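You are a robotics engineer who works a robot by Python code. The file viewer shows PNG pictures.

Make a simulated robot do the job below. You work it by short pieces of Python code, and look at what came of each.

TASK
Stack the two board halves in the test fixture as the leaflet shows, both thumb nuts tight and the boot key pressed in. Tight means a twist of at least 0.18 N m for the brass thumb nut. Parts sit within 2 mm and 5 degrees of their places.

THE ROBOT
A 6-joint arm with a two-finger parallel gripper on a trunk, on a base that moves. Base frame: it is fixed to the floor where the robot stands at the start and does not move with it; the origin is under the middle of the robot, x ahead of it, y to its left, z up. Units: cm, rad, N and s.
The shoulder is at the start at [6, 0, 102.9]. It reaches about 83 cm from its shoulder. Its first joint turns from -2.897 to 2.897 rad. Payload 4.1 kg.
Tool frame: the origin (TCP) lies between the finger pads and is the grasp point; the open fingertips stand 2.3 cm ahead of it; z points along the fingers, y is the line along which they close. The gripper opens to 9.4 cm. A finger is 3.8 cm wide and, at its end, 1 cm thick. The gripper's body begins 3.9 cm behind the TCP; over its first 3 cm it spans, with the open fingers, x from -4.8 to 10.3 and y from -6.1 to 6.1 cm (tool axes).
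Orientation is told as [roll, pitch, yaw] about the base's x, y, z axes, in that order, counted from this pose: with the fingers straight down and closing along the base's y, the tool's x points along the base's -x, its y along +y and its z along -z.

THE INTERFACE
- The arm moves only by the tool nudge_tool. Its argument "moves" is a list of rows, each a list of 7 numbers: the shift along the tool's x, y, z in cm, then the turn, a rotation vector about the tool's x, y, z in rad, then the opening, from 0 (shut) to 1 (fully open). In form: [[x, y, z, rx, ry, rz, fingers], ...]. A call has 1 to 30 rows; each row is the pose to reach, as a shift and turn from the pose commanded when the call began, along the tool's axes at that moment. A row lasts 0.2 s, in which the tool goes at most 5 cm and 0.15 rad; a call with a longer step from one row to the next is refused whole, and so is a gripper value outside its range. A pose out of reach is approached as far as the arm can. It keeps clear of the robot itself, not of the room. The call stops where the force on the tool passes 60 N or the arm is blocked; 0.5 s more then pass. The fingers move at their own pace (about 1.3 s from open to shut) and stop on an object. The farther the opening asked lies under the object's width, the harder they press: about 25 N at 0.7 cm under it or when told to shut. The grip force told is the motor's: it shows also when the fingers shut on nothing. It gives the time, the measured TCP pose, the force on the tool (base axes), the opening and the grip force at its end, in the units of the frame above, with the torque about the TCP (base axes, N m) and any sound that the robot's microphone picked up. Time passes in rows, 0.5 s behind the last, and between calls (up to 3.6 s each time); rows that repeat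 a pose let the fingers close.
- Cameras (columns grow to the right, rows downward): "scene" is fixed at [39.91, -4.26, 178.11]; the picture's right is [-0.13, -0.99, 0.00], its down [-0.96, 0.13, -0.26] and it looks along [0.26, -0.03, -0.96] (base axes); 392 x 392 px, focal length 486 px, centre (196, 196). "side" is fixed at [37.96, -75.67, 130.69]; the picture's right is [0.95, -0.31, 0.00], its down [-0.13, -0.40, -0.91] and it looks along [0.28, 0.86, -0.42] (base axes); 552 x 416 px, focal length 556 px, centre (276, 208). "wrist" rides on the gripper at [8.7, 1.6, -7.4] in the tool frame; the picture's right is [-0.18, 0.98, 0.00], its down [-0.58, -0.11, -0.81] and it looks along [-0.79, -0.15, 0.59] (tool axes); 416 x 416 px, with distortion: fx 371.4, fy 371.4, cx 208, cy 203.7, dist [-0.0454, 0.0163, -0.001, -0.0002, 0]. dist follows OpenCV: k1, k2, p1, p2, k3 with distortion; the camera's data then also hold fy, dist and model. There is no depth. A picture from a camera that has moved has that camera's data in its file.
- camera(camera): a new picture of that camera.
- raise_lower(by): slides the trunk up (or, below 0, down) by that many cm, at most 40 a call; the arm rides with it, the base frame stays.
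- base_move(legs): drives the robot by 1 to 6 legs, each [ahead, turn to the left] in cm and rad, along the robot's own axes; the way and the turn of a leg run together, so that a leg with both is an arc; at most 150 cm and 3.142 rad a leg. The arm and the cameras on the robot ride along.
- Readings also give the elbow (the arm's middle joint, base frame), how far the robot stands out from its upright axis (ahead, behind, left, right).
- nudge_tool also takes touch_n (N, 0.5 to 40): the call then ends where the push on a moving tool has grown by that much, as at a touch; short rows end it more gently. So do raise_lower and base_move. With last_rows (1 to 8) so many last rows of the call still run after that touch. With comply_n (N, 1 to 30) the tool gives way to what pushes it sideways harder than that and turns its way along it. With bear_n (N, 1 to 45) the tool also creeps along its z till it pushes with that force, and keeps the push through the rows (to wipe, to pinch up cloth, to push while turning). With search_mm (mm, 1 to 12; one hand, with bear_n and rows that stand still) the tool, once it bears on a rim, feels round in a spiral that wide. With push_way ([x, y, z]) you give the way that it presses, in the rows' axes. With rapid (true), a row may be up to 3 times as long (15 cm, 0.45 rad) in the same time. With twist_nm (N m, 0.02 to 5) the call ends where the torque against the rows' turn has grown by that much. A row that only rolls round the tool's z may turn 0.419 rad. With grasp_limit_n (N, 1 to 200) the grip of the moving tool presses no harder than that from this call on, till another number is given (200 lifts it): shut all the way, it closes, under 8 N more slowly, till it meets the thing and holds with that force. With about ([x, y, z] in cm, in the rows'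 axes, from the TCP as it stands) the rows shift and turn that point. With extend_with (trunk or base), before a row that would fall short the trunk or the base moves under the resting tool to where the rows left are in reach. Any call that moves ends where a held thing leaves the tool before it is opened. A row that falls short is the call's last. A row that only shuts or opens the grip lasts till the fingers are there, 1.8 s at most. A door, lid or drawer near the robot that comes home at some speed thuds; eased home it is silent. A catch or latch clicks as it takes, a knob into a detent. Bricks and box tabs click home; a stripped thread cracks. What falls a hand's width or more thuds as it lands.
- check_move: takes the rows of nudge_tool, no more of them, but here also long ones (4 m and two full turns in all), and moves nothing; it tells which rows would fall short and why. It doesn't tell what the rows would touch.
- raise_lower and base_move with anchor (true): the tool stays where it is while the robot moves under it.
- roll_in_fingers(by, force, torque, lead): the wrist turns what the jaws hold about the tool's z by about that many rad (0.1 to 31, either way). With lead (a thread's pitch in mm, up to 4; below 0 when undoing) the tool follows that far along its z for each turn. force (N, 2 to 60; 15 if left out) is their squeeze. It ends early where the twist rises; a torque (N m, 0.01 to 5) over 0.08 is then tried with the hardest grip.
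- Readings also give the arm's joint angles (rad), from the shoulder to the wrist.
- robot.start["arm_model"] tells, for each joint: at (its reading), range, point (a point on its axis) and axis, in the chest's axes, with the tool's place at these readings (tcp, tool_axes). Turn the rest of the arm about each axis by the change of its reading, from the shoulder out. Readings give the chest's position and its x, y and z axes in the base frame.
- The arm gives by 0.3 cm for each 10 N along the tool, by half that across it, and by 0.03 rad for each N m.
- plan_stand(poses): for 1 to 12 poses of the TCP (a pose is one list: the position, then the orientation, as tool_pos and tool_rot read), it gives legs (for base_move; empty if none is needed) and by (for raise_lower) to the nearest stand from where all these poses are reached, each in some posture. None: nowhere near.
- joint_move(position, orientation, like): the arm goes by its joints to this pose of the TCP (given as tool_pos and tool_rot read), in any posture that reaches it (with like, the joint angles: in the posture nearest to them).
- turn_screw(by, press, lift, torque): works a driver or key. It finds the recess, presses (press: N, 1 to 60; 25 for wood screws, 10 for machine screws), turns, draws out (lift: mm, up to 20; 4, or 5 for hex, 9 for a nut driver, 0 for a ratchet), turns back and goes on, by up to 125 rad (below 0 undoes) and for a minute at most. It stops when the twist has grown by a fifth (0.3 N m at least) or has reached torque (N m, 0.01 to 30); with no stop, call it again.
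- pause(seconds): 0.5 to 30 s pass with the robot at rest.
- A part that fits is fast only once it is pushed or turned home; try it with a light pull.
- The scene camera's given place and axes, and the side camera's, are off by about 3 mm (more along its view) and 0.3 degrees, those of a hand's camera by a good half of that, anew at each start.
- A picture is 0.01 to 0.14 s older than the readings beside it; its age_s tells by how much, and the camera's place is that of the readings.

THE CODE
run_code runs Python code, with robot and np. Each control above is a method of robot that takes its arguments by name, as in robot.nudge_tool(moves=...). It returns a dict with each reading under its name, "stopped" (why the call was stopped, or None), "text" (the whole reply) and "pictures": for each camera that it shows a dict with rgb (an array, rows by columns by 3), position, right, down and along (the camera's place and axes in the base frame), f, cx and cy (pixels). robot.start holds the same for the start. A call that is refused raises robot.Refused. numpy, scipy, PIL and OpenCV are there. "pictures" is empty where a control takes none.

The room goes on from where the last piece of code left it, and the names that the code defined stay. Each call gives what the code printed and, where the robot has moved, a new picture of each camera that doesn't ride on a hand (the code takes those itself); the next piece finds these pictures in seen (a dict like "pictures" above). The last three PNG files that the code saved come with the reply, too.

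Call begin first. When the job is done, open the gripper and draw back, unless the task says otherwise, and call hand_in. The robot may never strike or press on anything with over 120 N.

Request:
begin()

```text
The code runs in /workdir/runs/start0.
time: 0.0
tool_pos: [25.02, -19.66, 107.9]
tool_rot: [-0.001, 0.0, 0.0]
wrist_force: [-0.6, 0.3, 0.6]
ft_torque: [0.0, 0.0, -0.01]
grip_width: 9.4
gripper_force: 0.0
joint angles: [0.799, -0.293, 0.0, 2.218, 0.0, 1.218, -0.799]
elbow: [2.18, 4.08, 133.98]
trunk travel left (down, up): [-45.9, 13.1]
robot x, y, heading: [0.15, 0.0, 0.003]
stands out: [30.3, 26.4, 27.5, 26.8]
chest position: [-0.05, 0.01, 102.9]
chest axes: [[1.0, 0.0, 0.0], [0.0, 1.0, 0.0], [0.0, 0.0, 1.0]]
at 0 s; pictures: scene, side
```

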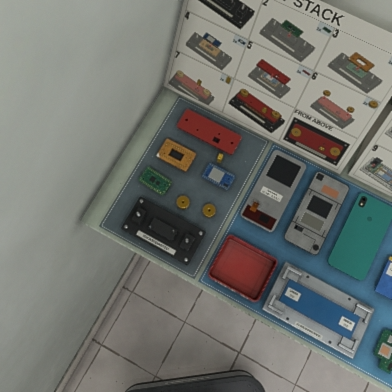

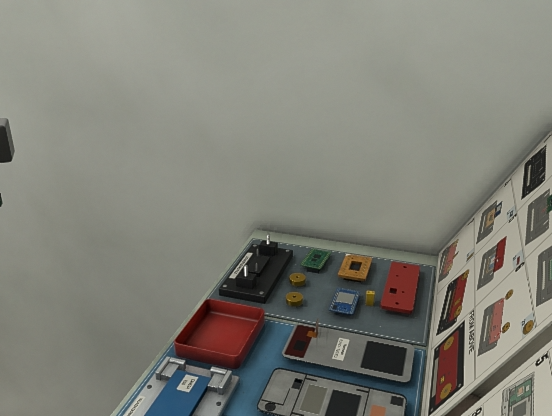

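```python
from PIL import Image
import cv2
print(robot.start.keys())
for k,v in robot.start.items():
    if k not in('pictures','text'): print(k,v)
for k,p in robot.start['pictures'].items():
    print(k,{a:b for a,b in p.items() if a!='rgb'})
def save(rgb,name,s=2,box=None):
    im=Image.fromarray(np.asarray(rgb).astype(np.uint8))
    if box: im=im.crop(box)
    im=im.resize((int(im.width*s),int(im.height*s)),Image.BICUBIC); im.save(name)
save(robot.start['pictures']['scene']['rgb'],'a.png',3)
save(robot.start['pictures']['side']['rgb'],'b.png',3,(180,130,552,416))
r=robot.camera(camera='wrist')
print(r['text'])
save(r['pictures']['wrist']['rgb'],'c.png',2)
```

```text
dict_keys(['stopped', 'text', 'time', 'tool_pos', 'tool_rot', 'wrist_force', 'ft_torque', 'grip_width', 'gripper_force', 'joint angles', 'elbow', 'trunk travel left (down, up)', 'robot x, y, heading', 'stands out', 'chest position', 'chest axes', 'pictures', 'arm_model'])
stopped None
time 0.0
tool_pos [25.02, -19.66, 107.9]
tool_rot [-0.001, 0.0, 0.0]
wrist_force [-0.6, 0.3, 0.6]
ft_torque [0.0, 0.0, -0.01]
grip_width 9.4
gripper_force 0.0
joint angles [0.799, -0.293, 0.0, 2.218, 0.0, 1.218, -0.799]
elbow [2.18, 4.08, 133.98]
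trunk travel left (down, up) [-45.9, 13.1]
robot x, y, heading [0.15, 0.0, 0.003]
stands out [30.3, 26.4, 27.5, 26.8]
chest position [-0.05, 0.01, 102.9]
chest axes [[1.0, 0.0, 0.0], [0.0, 1.0, 0.0], [0.0, 0.0, 1.0]]
arm_model {'at': [0.79988, -0.29391, 0.0, 2.21762, 0.0, 1.21789, -0.80006], 'range': [[-2.86234, 2.86234], [-1.46608, 2.05949], [0.0, 0.0], [0.03491, 2.56563], [-2.86234, 2.86234], [-2.00713, 2.00713], [-3.00197, 3.00197]], 'point': [[6.0, 0.0, -16.08], [6.0, 0.0, 0.01], [4.11, 1.94, 8.97], [2.12, 4.0, 30.93], [10.04, -4.16, 30.61], [25.01, -19.58, 22.69], [25.01, -19.58, 15.69]], 'axis': [[0.0, 0.0, -1.0], [0.7173, 0.6967, 0.0], [0.0, 0.0, 0.0], [0.7173, 0.6967, 0.0], [0.6538, -0.6731, -0.3456], [0.7173, 0.6968, -0.0001], [-0.0001, -0.0001, -1.0]], 'slides': [False, False, False, False, False, False, False], 'tcp': [25.01, -19.58, 4.99], 'tool_axes': [[-1.0, -0.0001, 0.0001], [-0.0001, 1.0, -0.0001], [-0.0001, -0.0001, -1.0]]}
scene {'position': array([ 39.91,  -4.26, 178.11]), 'right': array([-0.1318, -0.9913,  0.    ]), 'down': array([-0.9565,  0.1272, -0.2626]), 'along': array([ 0.2603, -0.0346, -0.9649]), 'f': 485.9, 'cx': 196.0, 'cy': 196.0, 'age_s': 0.036}
wrist {'position': array([ 16.41, -17.9 , 115.45]), 'right': array([1.860e-01, 9.825e-01, 1.000e-04]), 'down': array([ 0.5806, -0.11  ,  0.8067]), 'along': array([ 0.7926, -0.15  , -0.5909]), 'f': 371.4, 'cx': 208.0, 'cy': 203.7, 'fy': 371.4, 'dist': array([-0.0454,  0.0163, -0.001 , -0.0002,  0.    ]), 'model': 'radial', 'age_s': 0.018}
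side {'position': array([ 37.96, -75.67, 130.69]), 'right': array([ 0.9497, -0.3133,  0.    ]), 'down': array([-0.1305, -0.3957, -0.9091]), 'along': array([ 0.2848,  0.8633, -0.4167]), 'f': 555.9, 'cx': 276.0, 'cy': 208.0, 'age_s': 0.075}
taken
at 0 s; pictures: a.png, b.png, c.png
```

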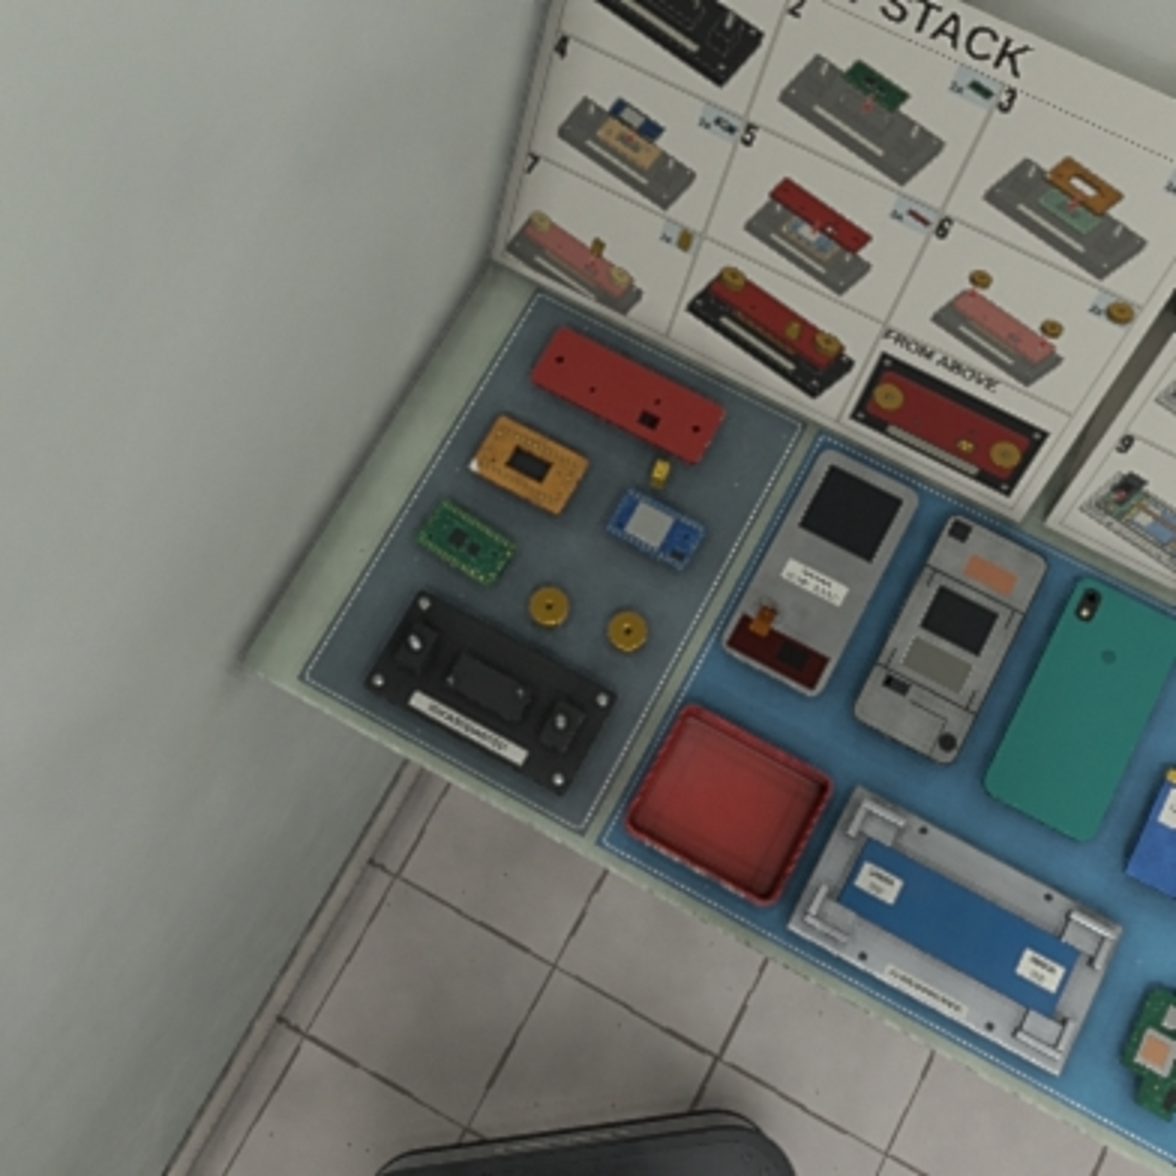

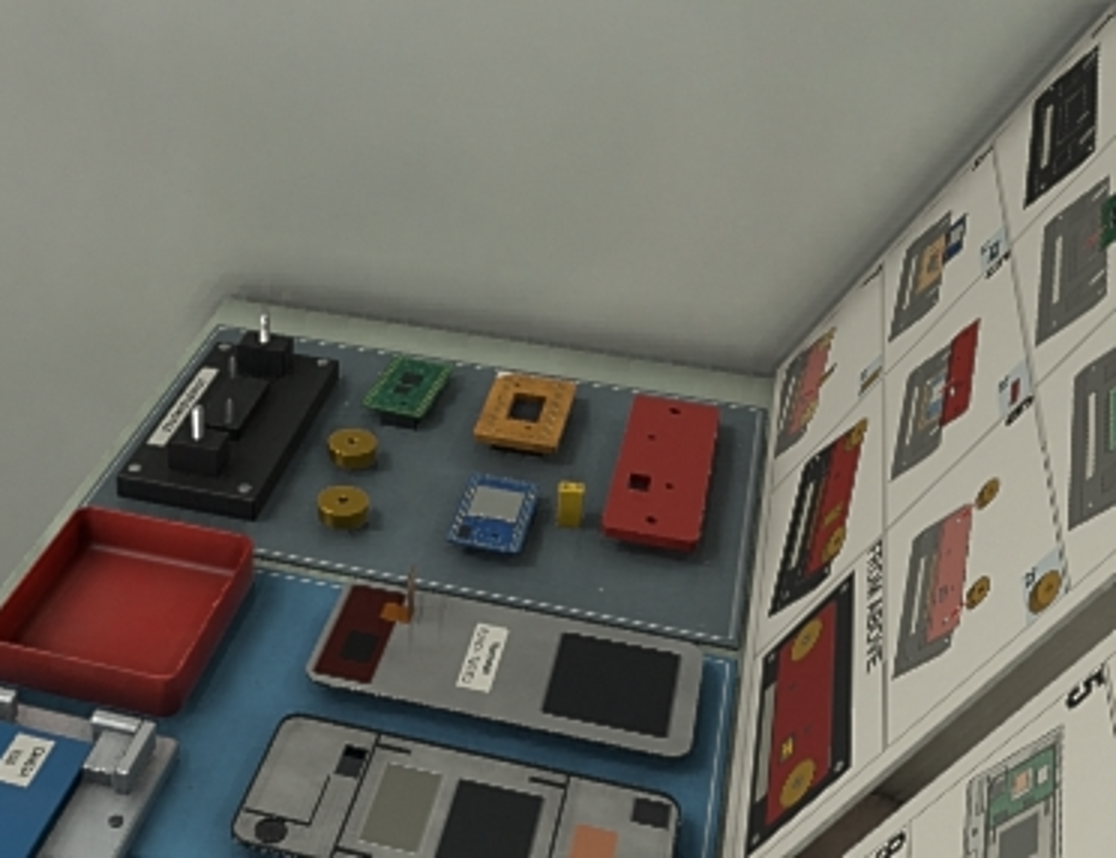

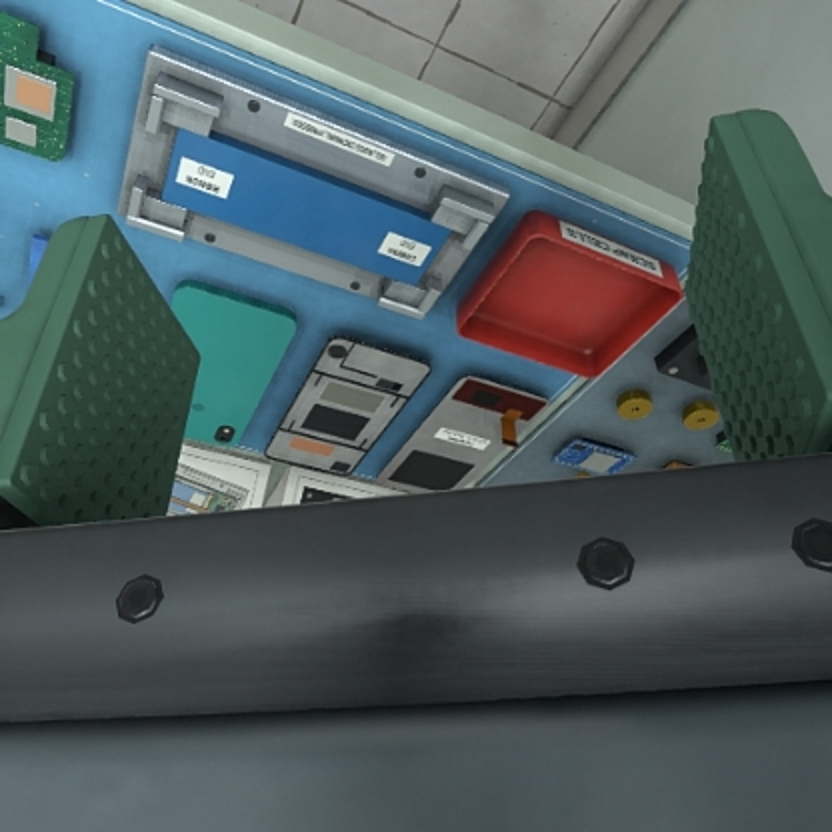

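```python
from scipy.spatial.transform import Rotation as Rot
np.set_printoptions(precision=3,suppress=True,linewidth=150)
def ray(p,u,v):
    x=(u-p['cx'])/p['f']; y=(v-p['cy'])/p.get('fy',p['f'])
    if 'dist' in p:
        K=np.array([[p['f'],0,p['cx']],[0,p['fy'],p['cy']],[0,0,1.]])
        x,y=cv2.undistortPoints(np.array([[[u,v]]],float),K,np.array(p['dist'],float))[0,0]
    d=x*np.array(p['right'])+y*np.array(p['down'])+np.array(p['along'])
    return np.array(p['position'],float),d/np.linalg.norm(d)
def tri(obs):
    A=np.zeros((3,3));b=np.zeros(3);R=[]
    for p,u,v in obs:
        o,d=ray(p,u,v);M=np.eye(3)-np.outer(d,d);A+=M;b+=M@o;R.append((o,M))
    X=np.linalg.solve(A,b)
    return X,[round(float(np.linalg.norm(M@(X-o))),3) for o,M in R]
def onz(p,u,v,z):
    o,d=ray(p,u,v);return o+d*(z-o[2])/d[2]
def proj(p,X):
    X=np.atleast_2d(X)-np.array(p['position'])
    c=np.stack([X@np.array(p['right']),X@np.array(p['down']),X@np.array(p['along'])],1)
    x=c[:,0]/c[:,2];y=c[:,1]/c[:,2]
    if 'dist' in p:
        k1,k2,p1,p2,k3=p['dist'];r2=x*x+y*y;k=1+k1*r2+k2*r2*r2+k3*r2**3
        x,y=x*k+2*p1*x*y+p2*(r2+2*x*x),y*k+p1*(r2+2*y*y)+2*p2*x*y
    return np.stack([x*p['f']+p['cx'],y*p.get('fy',p['f'])+p['cy']],1)
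S0=robot.start['pictures']['scene'];D0=robot.start['pictures']['side']
pts={'postL':((415,640),(264,316)),'postR':((561,721),(196,408)),'nut1':((549,605),(352,440)),'nut2':((627,630),(343,499)),
'key':((660,467),(571,487)),'redhole1':((559,359),(675,411)),'redhole2':((696,428),(651,519)),'orange':((529,464),(526,406)),'green':((465,542),(408,384)),'blue':((650,524),(495,503)),
'matFL':((305,678),(220,326)),'matBL':((540,294),(765,408)),'matBR':((802,427),(738,640)),'tabFL':((242,664),(228,297)),'tabBL':((495,262),(775,375)),'screwFR':((558,779),(134,468)),'screwBR':((602,699),(244,488))}
for k,(a,b) in pts.items():
    print(k,*tri([(S0,a[0]/3,a[1]/3),(D0,b[0]/3+180,b[1]/3+130)]))
```

```text
postL [62.6    3.866 87.41 ] [0.175, 0.175]
postR [56.228 -4.718 87.426] [0.225, 0.225]
nut1 [64.661 -4.939 84.036] [0.192, 0.192]
nut2 [62.332 -9.869 83.933] [0.223, 0.223]
key [ 73.044 -13.621  84.787] [0.16, 0.16]
redhole1 [82.19  -7.882 84.171] [0.246, 0.246]
redhole2 [ 75.823 -16.578  84.187] [0.235, 0.235]
orange [74.749 -4.852 84.17 ] [0.248, 0.248]
green [69.885  0.139 83.726] [0.213, 0.213]
blue [ 69.459 -12.457  83.843] [0.21, 0.21]
matFL [62.175 11.795 82.864] [0.241, 0.241]
matBL [88.17 -7.29 82.84] [0.434, 0.434]
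matBR [ 75.788 -24.264  82.575] [0.49, 0.49]
tabFL [63.824 15.938 82.588] [0.315, 0.315]
tabBL [90.901 -4.332 82.939] [0.283, 0.283]
screwFR [53.063 -4.052 84.093] [0.199, 0.199]
screwBR [57.888 -7.58  84.081] [0.2, 0.2]
at 0 s; pictures: none, as the robot has not moved
```

```python
R0=np.diag([-1.,1,-1])
def RM(rpy): return Rot.from_euler('xyz',rpy).as_matrix()@R0
def RPY(R): return Rot.from_matrix(R@R0).as_euler('xyz')
TH=np.radians(-36.3)
U=np.array([np.cos(TH),np.sin(TH),0]);V=np.array([-np.sin(TH),np.cos(TH),0]);Z=np.array([0,0,1.])
def B(u,v,z): return u*U+v*V+z*Z
def T(X): X=np.asarray(X); return np.array([X@U,X@V,X@Z]).T
for k,(a,b) in pts.items():
    print(k,T(tri([(S0,a[0]/3,a[1]/3),(D0,b[0]/3+180,b[1]/3+130)])[0]))
poses=[]
for X in [(79,-12.2,85),(79,-12.2,95),(59.4,-0.4,87),(62.6,3.9,88),(56.2,-4.7,88),(59.4,-0.4,100)]:
    for y in (TH,TH+np.pi/2): poses.append(list(X)+[0,0,y])
print(robot.plan_stand(poses=poses))
for uv in [(375/3,1175/3),(440/3,1145/3),(730/3,1112/3),(790/3,1170/3)]:
    print([onz(S0,*uv,z) for z in (0,20,30,40)])
# leaflet points
for k,(a,b) in {'n4':((562,46),(875,274)),'n5':((748,134),(885,340)),'fromabove_nutL':((888,397),(805,639)),'fromabove_nutR':((1004,455),(797,783)),'s6nutL':((981,279),(989,492)),'s6nutR':((1051,328),(979,592)),'s6ic':((1119,313),(1045,589))}.items():
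    X,e=tri([(S0,a[0]/3,a[1]/3),(D0,b[0]/3+180,b[1]/3+130)]);print(k,T(X),e)
```

```text
postL [48.163 40.176 87.41 ]
postR [48.109 29.485 87.426]
nut1 [55.036 34.3   84.036]
nut2 [56.078 28.948 83.933]
key [66.932 32.266 84.787]
redhole1 [70.906 42.305 84.171]
redhole2 [70.923 31.527 84.187]
orange [63.115 40.342 84.17 ]
green [56.24  41.485 83.726]
blue [63.354 31.081 83.843]
matFL [43.125 46.314 82.864]
matBL [75.375 46.323 82.84 ]
matBR [75.444 25.312 82.575]
tabFL [42.002 50.629 82.588]
tabBL [75.824 50.324 82.939]
screwFR [45.164 28.148 84.093]
screwBR [51.141 28.161 84.081]
{'stopped': None, 'text': 'legs: [[22.5, 0.0]]\nby: 0.0', 'legs': [[22.5, 0.0]], 'by': 0.0, 'pictures': {}}
[array([22.34 , 22.602,  0.   ]), array([24.313, 19.586, 20.   ]), array([25.3  , 18.077, 30.   ]), array([26.286, 16.569, 40.   ])]
[array([24.56, 14.91,  0.  ]), array([26.284, 12.757, 20.   ]), array([27.145, 11.681, 30.   ]), array([28.007, 10.605, 40.   ])]
[array([ 23.706, -18.626,   0.   ]), array([ 25.525, -17.013,  20.   ]), array([ 26.435, -16.206,  30.   ]), array([ 27.345, -15.4  ,  40.   ])]
[array([ 16.624, -24.437,   0.   ]), array([ 19.239, -22.171,  20.   ]), array([ 20.547, -21.038,  30.   ]), array([ 21.854, -19.905,  40.   ])]
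n4 [83.292 49.573 92.966] [3.531, 3.531]
n5 [82.773 35.656 95.408] [2.7, 2.7]
fromabove_nutL [78.217 20.906 86.692] [0.277, 0.277]
fromabove_nutR [78.267 12.318 86.57 ] [0.305, 0.305]
s6nutL [83.682 19.169 96.065] [0.296, 0.296]
s6nutR [83.254 13.949 95.15 ] [0.287, 0.287]
s6ic [84.672 10.942 97.717] [0.314, 0.314]
at 0 s; pictures: scene, side
```

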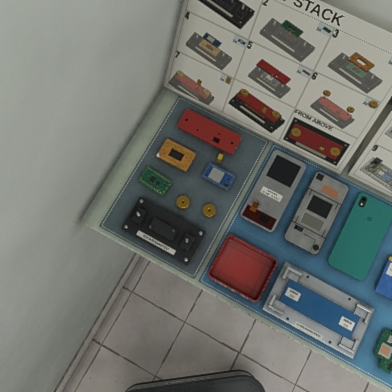

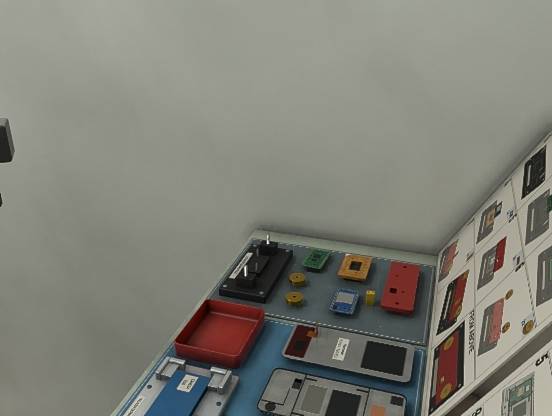

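```python
r=robot.base_move(legs=[[19,0]]);print(r['text'])
```

```text
time: 1.6
tool_pos: [43.78, -19.58, 107.9]
tool_rot: [-0.001, 0.0, -0.001]
wrist_force: [-0.3, -0.2, 0.5]
ft_torque: [0.0, -0.05, 0.01]
grip_width: 9.4
gripper_force: 0.1
joint angles: [0.799, -0.293, 0.0, 2.217, 0.0, 1.218, -0.799]
elbow: [21.34, 3.89, 134.24]
trunk travel left (down, up): [-45.9, 13.1]
robot x, y, heading: [18.52, 0.19, 0.0]
stands out: [30.2, 25.8, 27.5, 26.8]
chest position: [18.93, 0.05, 102.93]
chest axes: [[1.0, -0.0021, 0.0008], [0.0021, 1.0, 0.0], [-0.0008, 0.0, 1.0]]
at 2 s; pictures: scene, side
```

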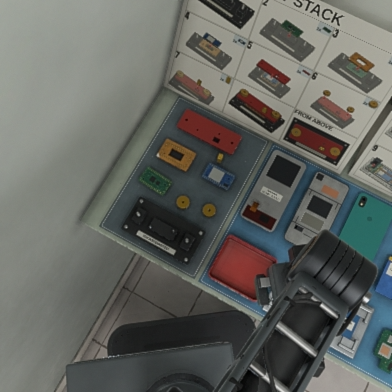

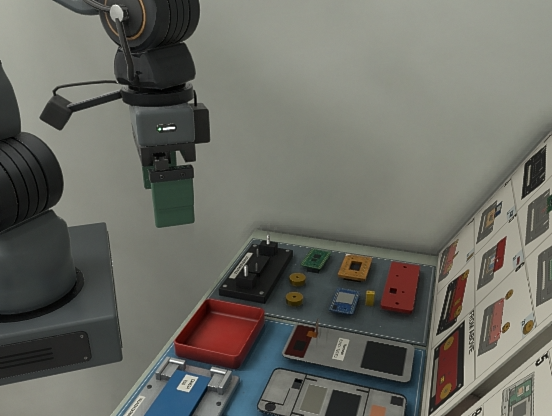

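```python
last=r; GRIP=1.0
def upd(r):
    global last
    if 'tool_pos' in r: last=r
    return r
def pose(): return np.array(last['tool_pos'],float),RM(last['tool_rot'])
def brief(r=None):
    r=r or last
    p=np.array(r['tool_pos']);print('t',r['time'],'uvz',T(p),'rpy',np.array(r['tool_rot'])-[0,0,TH],'F',r['wrist_force'],'M',r['ft_torque'],'w',r['grip_width'],'gf',r['gripper_force'],'stop',r['stopped'])
def hull(w=9.4):
    P=[]
    for x in(-4.8,10.3):
        for y in(-6.1,6.1):
            for z in(-3.9,-7): P.append((x,y,z))
    for x in(7,12):
        for y in(-1.5,5):
            for z in(-5,-11): P.append((x,y,z))
    for x in(-5,5):
        for y in(-6,6):
            for z in(-10,-23): P.append((x,y,z))
    for x in(-1.9,1.9):
        for y in(-w/2-1,w/2+1): P.append((x,y,2.3))
    return np.array(P,float)
def clear(p,R,w=9.4):
    Q=T(p+hull(w)@R.T)
    return dict(wall=round(50.4-Q[:,1].max(),1),leaf=round(((75.8+(Q[:,2]-82.7)*.577-Q[:,0])*.866).min(),1),table=round(Q[:,2].min()-82.7,1))
def rows_to(p1,R1,g,step=2.0,rstep=0.1,frm=None,hold=0,nmin=1):
    p0,Rr=frm or pose()
    d=Rr.T@(np.asarray(p1)-p0);rv=Rot.from_matrix(Rr.T@R1).as_rotvec()
    n=max(nmin,int(np.ceil(max(np.linalg.norm(d)/step,np.linalg.norm(rv)/rstep))))
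    rows=[[*map(float,d*i/n),*map(float,rv*i/n),float(g)] for i in range(1,n+1)]
    return rows+[rows[-1]]*hold
def goto(p1,R1=None,g=None,step=2.0,rstep=0.1,fix=0,chk=True,**kw):
    global GRIP
    if g is not None: GRIP=g
    if R1 is None: R1=pose()[1]
    for it in range(6):
        rows=rows_to(p1,R1,GRIP,step,rstep)
        part=rows[:30]
        if chk:
            p0,Rr=pose()
            for q in part:
                c=clear(p0+Rr@np.array(q[:3]),Rr@Rot.from_rotvec(q[3:6]).as_matrix(),last['grip_width'])
                if c['wall']<0.8 or c['leaf']<0.5 or c['table']<-0.3: raise RuntimeError(f'clearance {c}')
        r=upd(robot.nudge_tool(moves=part,**kw))
        if r['stopped']: print('STOP',r['stopped']);return r
        if len(rows)<=30: break
    for it in range(fix):
        p0,Rr=pose()
        if np.linalg.norm(p0-p1)<0.015 and Rot.from_matrix(Rr.T@R1).magnitude()<0.002: break
        r=upd(robot.nudge_tool(moves=rows_to(p1,R1,GRIP,step,rstep,hold=1),**kw))
    return r
CAM=np.array([8.7,1.6,-7.4])
PICS={}
def snap(name=None,cam='wrist'):
    r=robot.camera(camera=cam);p=r['pictures'][cam]
    p['tp'],p['tR']=pose();p['w']=last['grip_width']
    if name: PICS[name]=p
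    return p
def TR(yaw=0,pitch=0,roll=0): return RM([np.radians(roll),np.radians(pitch),TH+np.radians(yaw)])
def lookpose(target,dist,R,px=(215,125)):
    W=robot.start['pictures']['wrist'];Rs=RM(robot.start['tool_rot'])
    o,d=ray(W,*px);d=R@(Rs.T@d)
    return target-d*dist-R@CAM
def LF(v,z): return B(75.8+(z-82.7)*.577,v,z)
R=TR(10,-19);p=lookpose(LF(29,97),42,R);print(T(p),clear(p,R))
print(robot.check_move(moves=rows_to(p,R,1))['text'])
goto(p,R);brief();print(last['joint angles'])
save(snap('L0')['rgb'][::-1,::-1],'a.png',2.5)
```

```text
[ 58.257  27.305 113.441] {'wall': np.float64(16.5), 'leaf': np.float64(26.7), 'table': np.float64(27.9)}
every row is in reach
t 4.1 uvz [ 58.44   27.282 113.5  ] rpy [ 0.004 -0.328  0.174] F [1.7, -0.9, -0.1] M [-0.05, 0.0, -0.01] w 9.4 gf 0.2 stop None
[0.293, -0.082, 0.0, 1.883, -0.058, 1.018, 0.185]
at 4 s; pictures: scene, side, a.png
```

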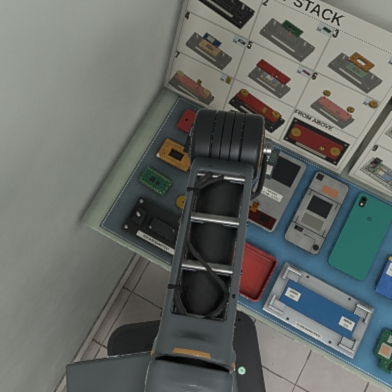

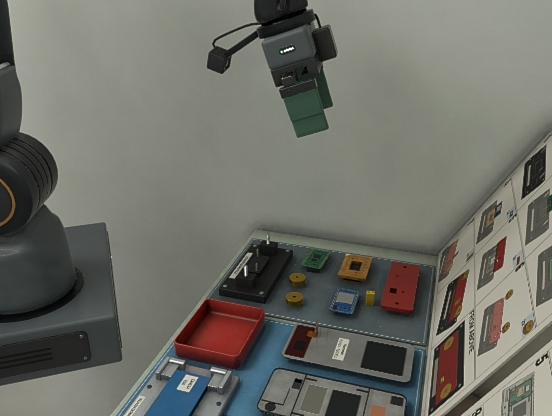

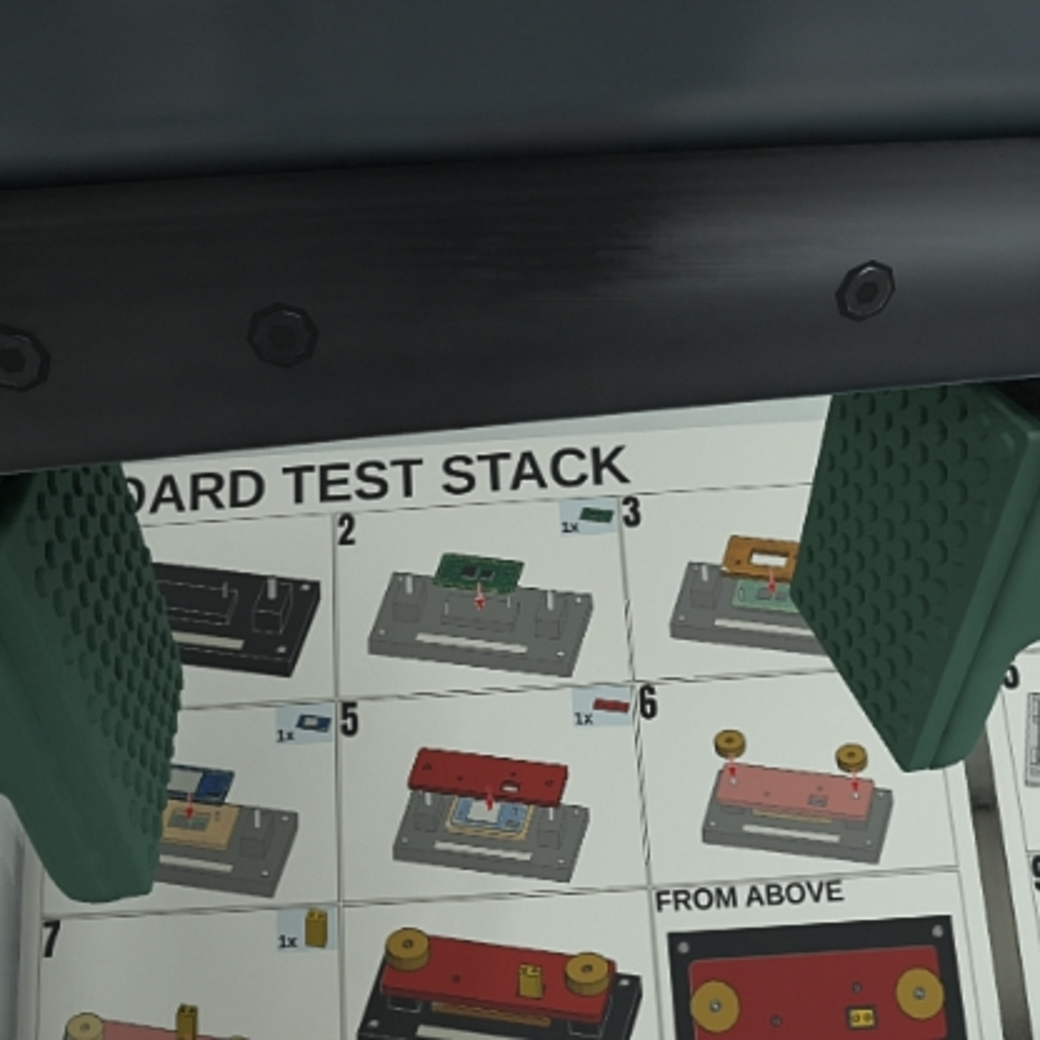

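```python
def look(target,dist,R,name,px=(215,125)):
    p=lookpose(target,dist,R,px);print(name,T(p),clear(p,R))
    goto(p,R);return snap(name)
def wsave(p,name,s=3.2,box=(0,166,416,416)):
    save(p['rgb'][::-1,::-1],name,s,box)
wsave(look(LF(29.5,105),20,TR(10,-19),'L2'),'a.png')
wsave(look(LF(16,105),20,TR(10,-19),'L3'),'b.png')
wsave(look(LF(29.5,95.5),20,TR(10,-19),'L5'),'c.png')
```

```text
L2 [ 82.016  28.835 110.648] {'wall': np.float64(15.0), 'leaf': np.float64(4.8), 'table': np.float64(25.2)}
L3 [ 82.016  15.335 110.648] {'wall': np.float64(28.5), 'leaf': np.float64(4.8), 'table': np.float64(25.2)}
L5 [ 76.535  28.835 101.148] {'wall': np.float64(15.0), 'leaf': np.float64(4.8), 'table': np.float64(15.7)}
at 11 s; pictures: scene, side, a.png, b.png, c.png
```

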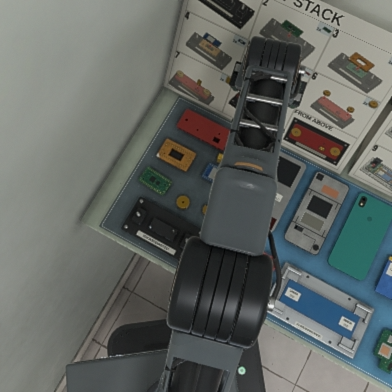

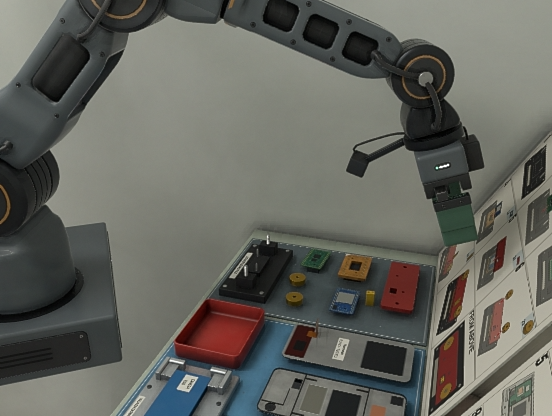

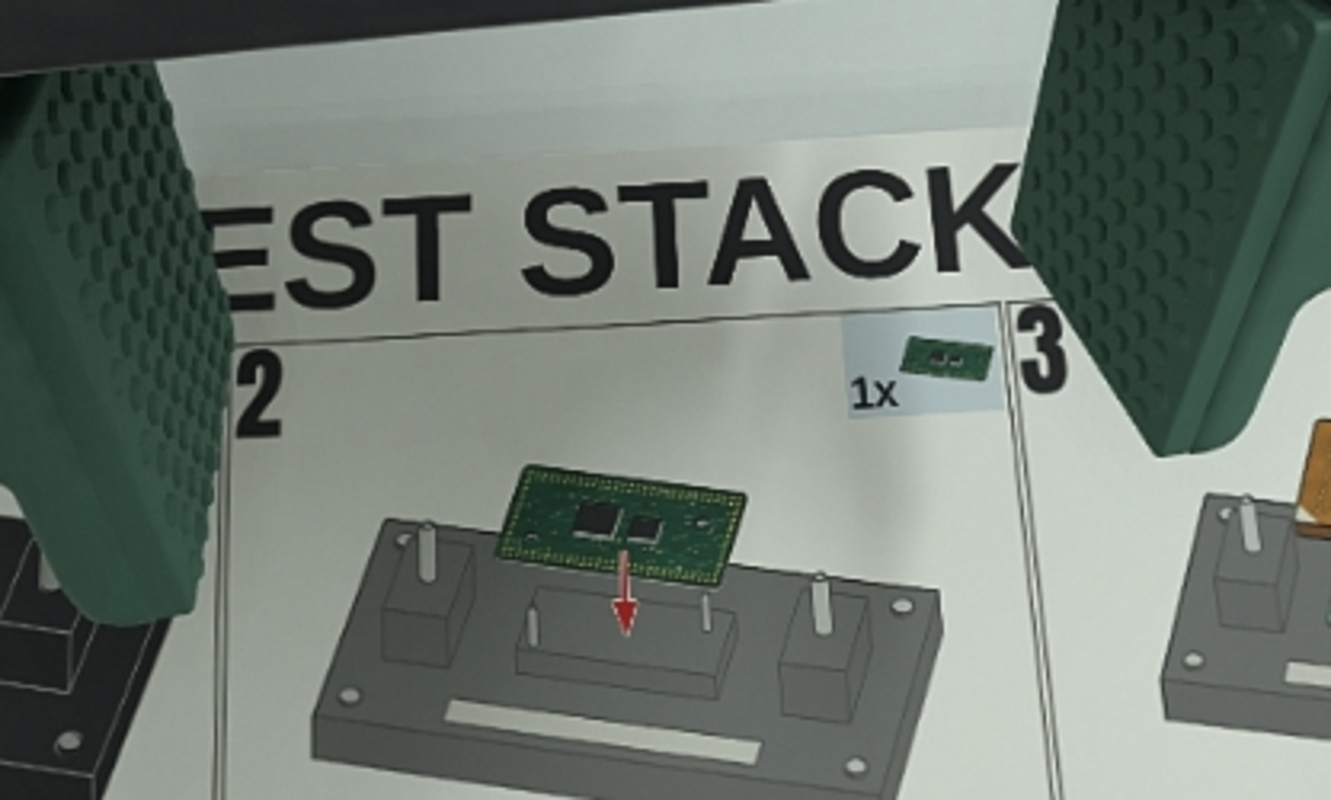

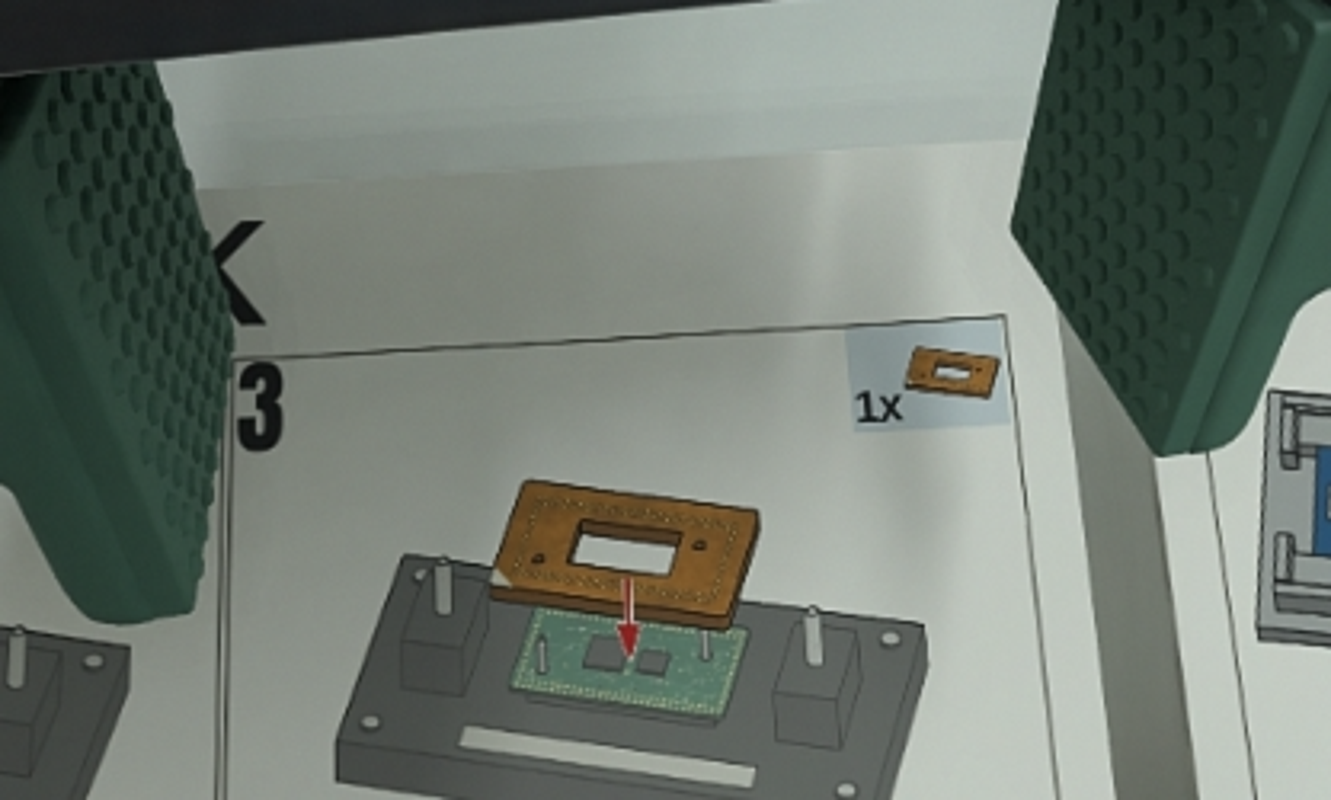

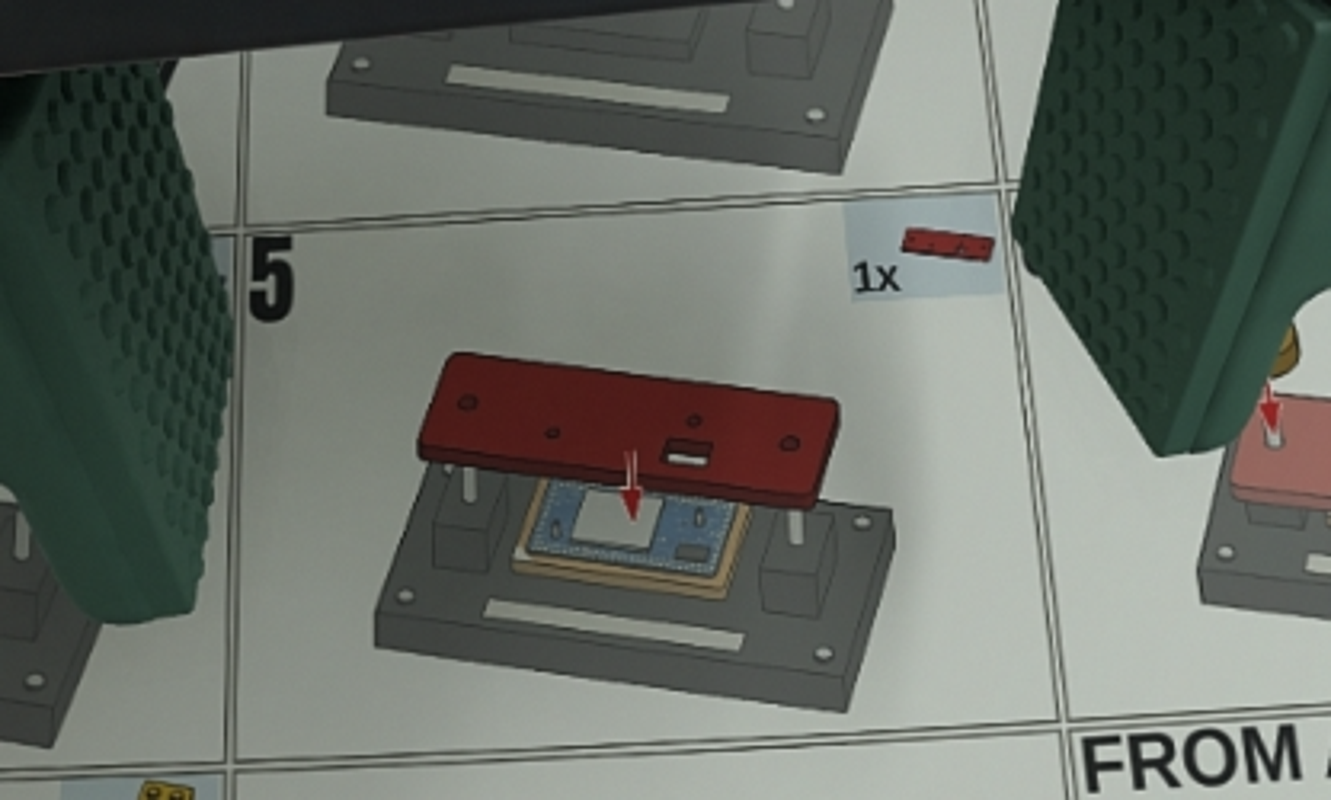

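```python
wsave(look(LF(43,94.5),22,TR(35,-19),'L4'),'a.png')
wsave(look(LF(42,87),23,TR(35,-15),'L7'),'b.png')
wsave(look(LF(22.5,87),27,TR(10,-15),'L8',px=(220,100)),'c.png')
```

```text
L4 [ 75.324  38.766 101.129] {'wall': np.float64(4.8), 'leaf': np.float64(4.2), 'table': np.float64(15.6)}
L7 [70.653 37.654 94.748] {'wall': np.float64(5.7), 'leaf': np.float64(5.1), 'table': np.float64(9.3)}
L8 [67.194 21.204 98.331] {'wall': np.float64(22.6), 'leaf': np.float64(11.5), 'table': np.float64(12.9)}
at 16 s; pictures: scene, side, a.png, b.png, c.png
```

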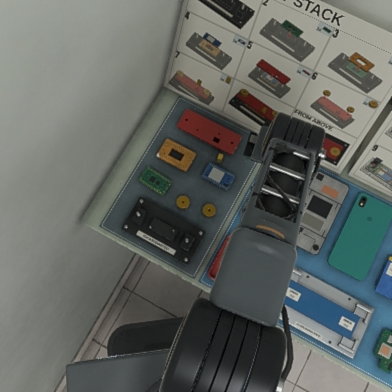

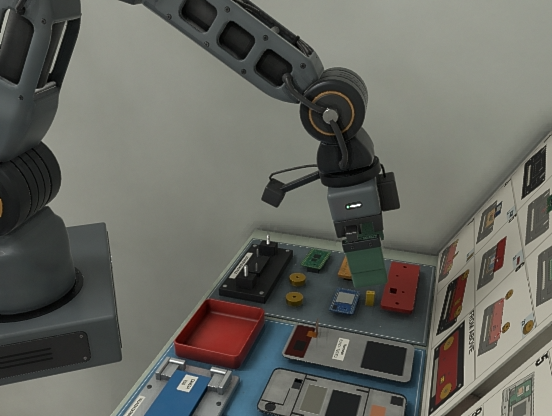

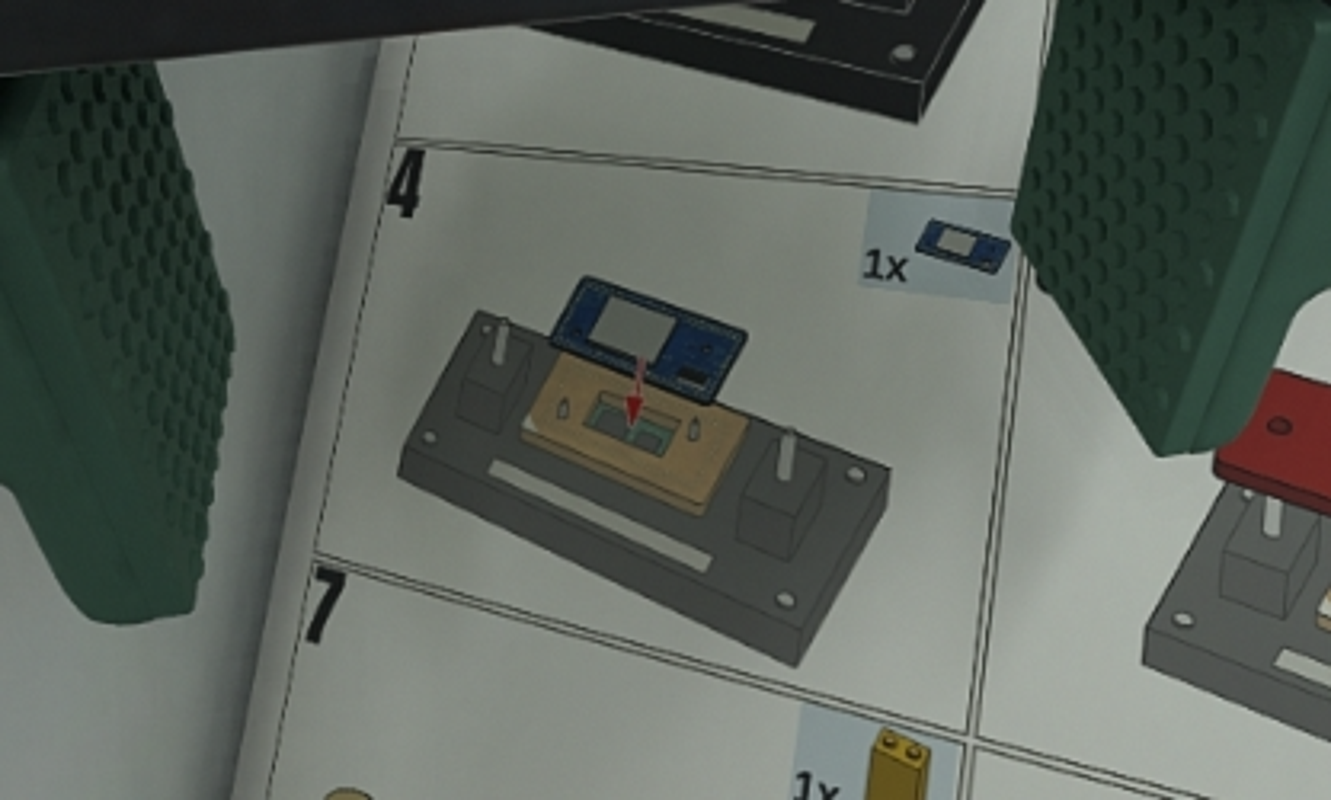

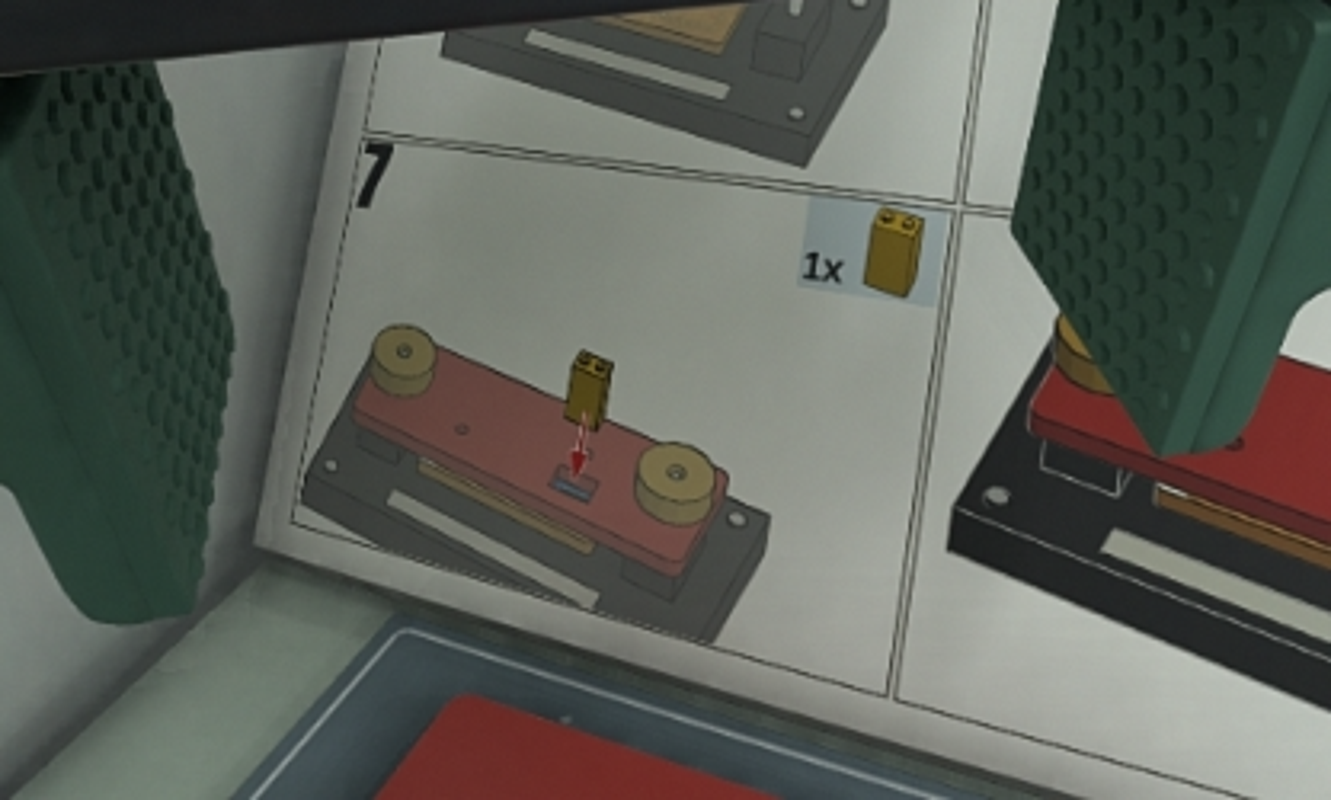

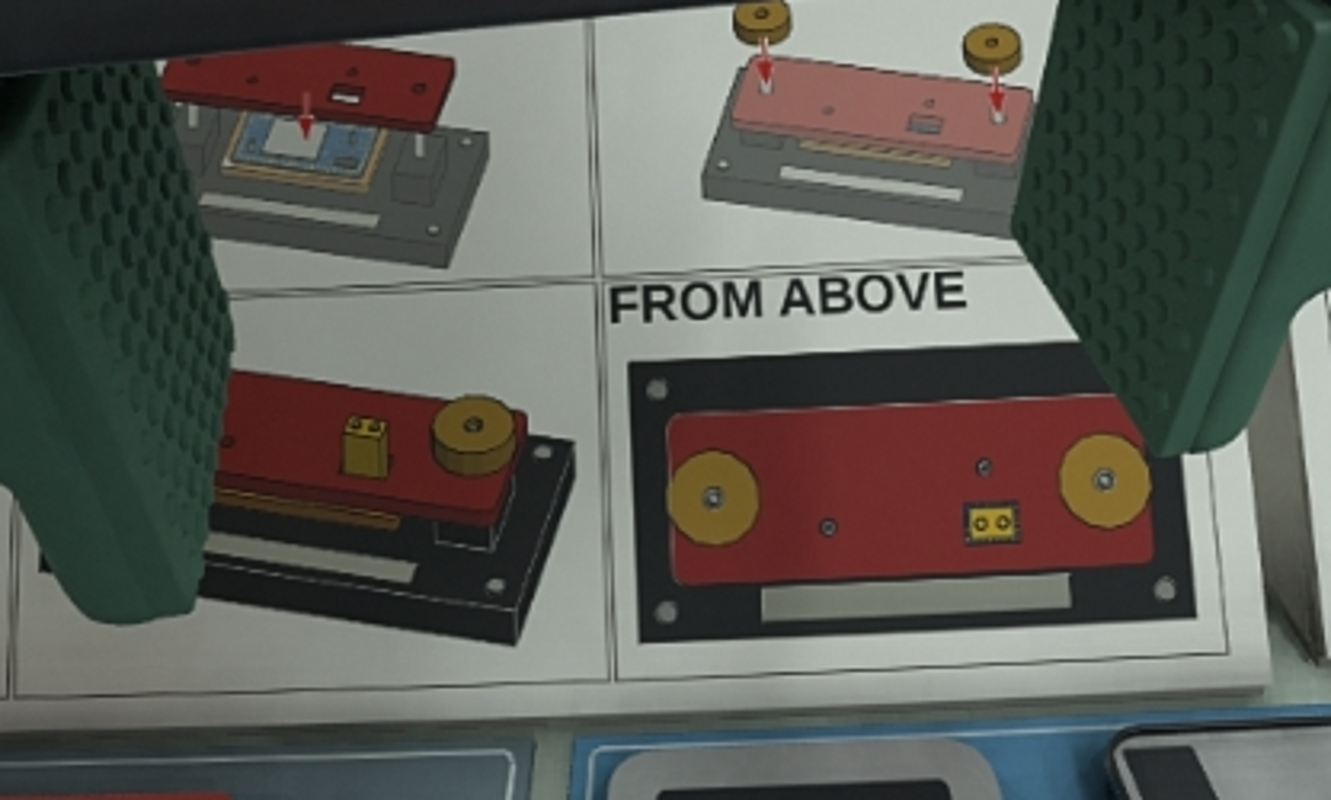

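```python
goto(B(62,30,98),TR(10,0))
wsave(look(B(66,36,83.5),25,TR(10,0),'P1',px=(220,110)),'a.png')
wsave(look(B(56,37,83.5),22,TR(10,0),'P2',px=(220,110)),'b.png')
print(robot.check_move(moves=rows_to(lookpose(B(48,35,85),21,TR(10,10),(220,110)),TR(10,10),1))['text'])
print(last['text'])
```

```text
P1 [58.917 35.33  95.359] {'wall': np.float64(8.2), 'leaf': np.float64(17.3), 'table': np.float64(10.4)}
P2 [50.828 36.402 93.048] {'wall': np.float64(7.2), 'leaf': np.float64(23.2), 'table': np.float64(8.0)}
every row is in reach
time: 20.6
tool_pos: [62.25, -0.71, 93.08]
tool_rot: [-0.002, 0.003, -0.46]
wrist_force: [-0.7, 0.0, -0.4]
ft_torque: [0.01, 0.0, 0.01]
grip_width: 9.4
gripper_force: 0.0
joint angles: [0.014, 0.25, 0.0, 2.117, -0.002, 0.777, 0.443]
elbow: [36.37, -0.22, 132.25]
joints allow a turn about the tool's z of: [2.443, -3.316]
trunk travel left (down, up): [-45.9, 13.1]
robot x, y, heading: [18.49, 0.19, 0.0]
stands out: [48.4, 25.8, 27.5, 26.8]
chest position: [18.94, -0.07, 102.81]
chest axes: [[1.0, -0.0021, -0.0002], [0.0021, 1.0, 0.0], [0.0002, 0.0, 1.0]]
at 21 s; pictures: scene, side, a.png, b.png
```

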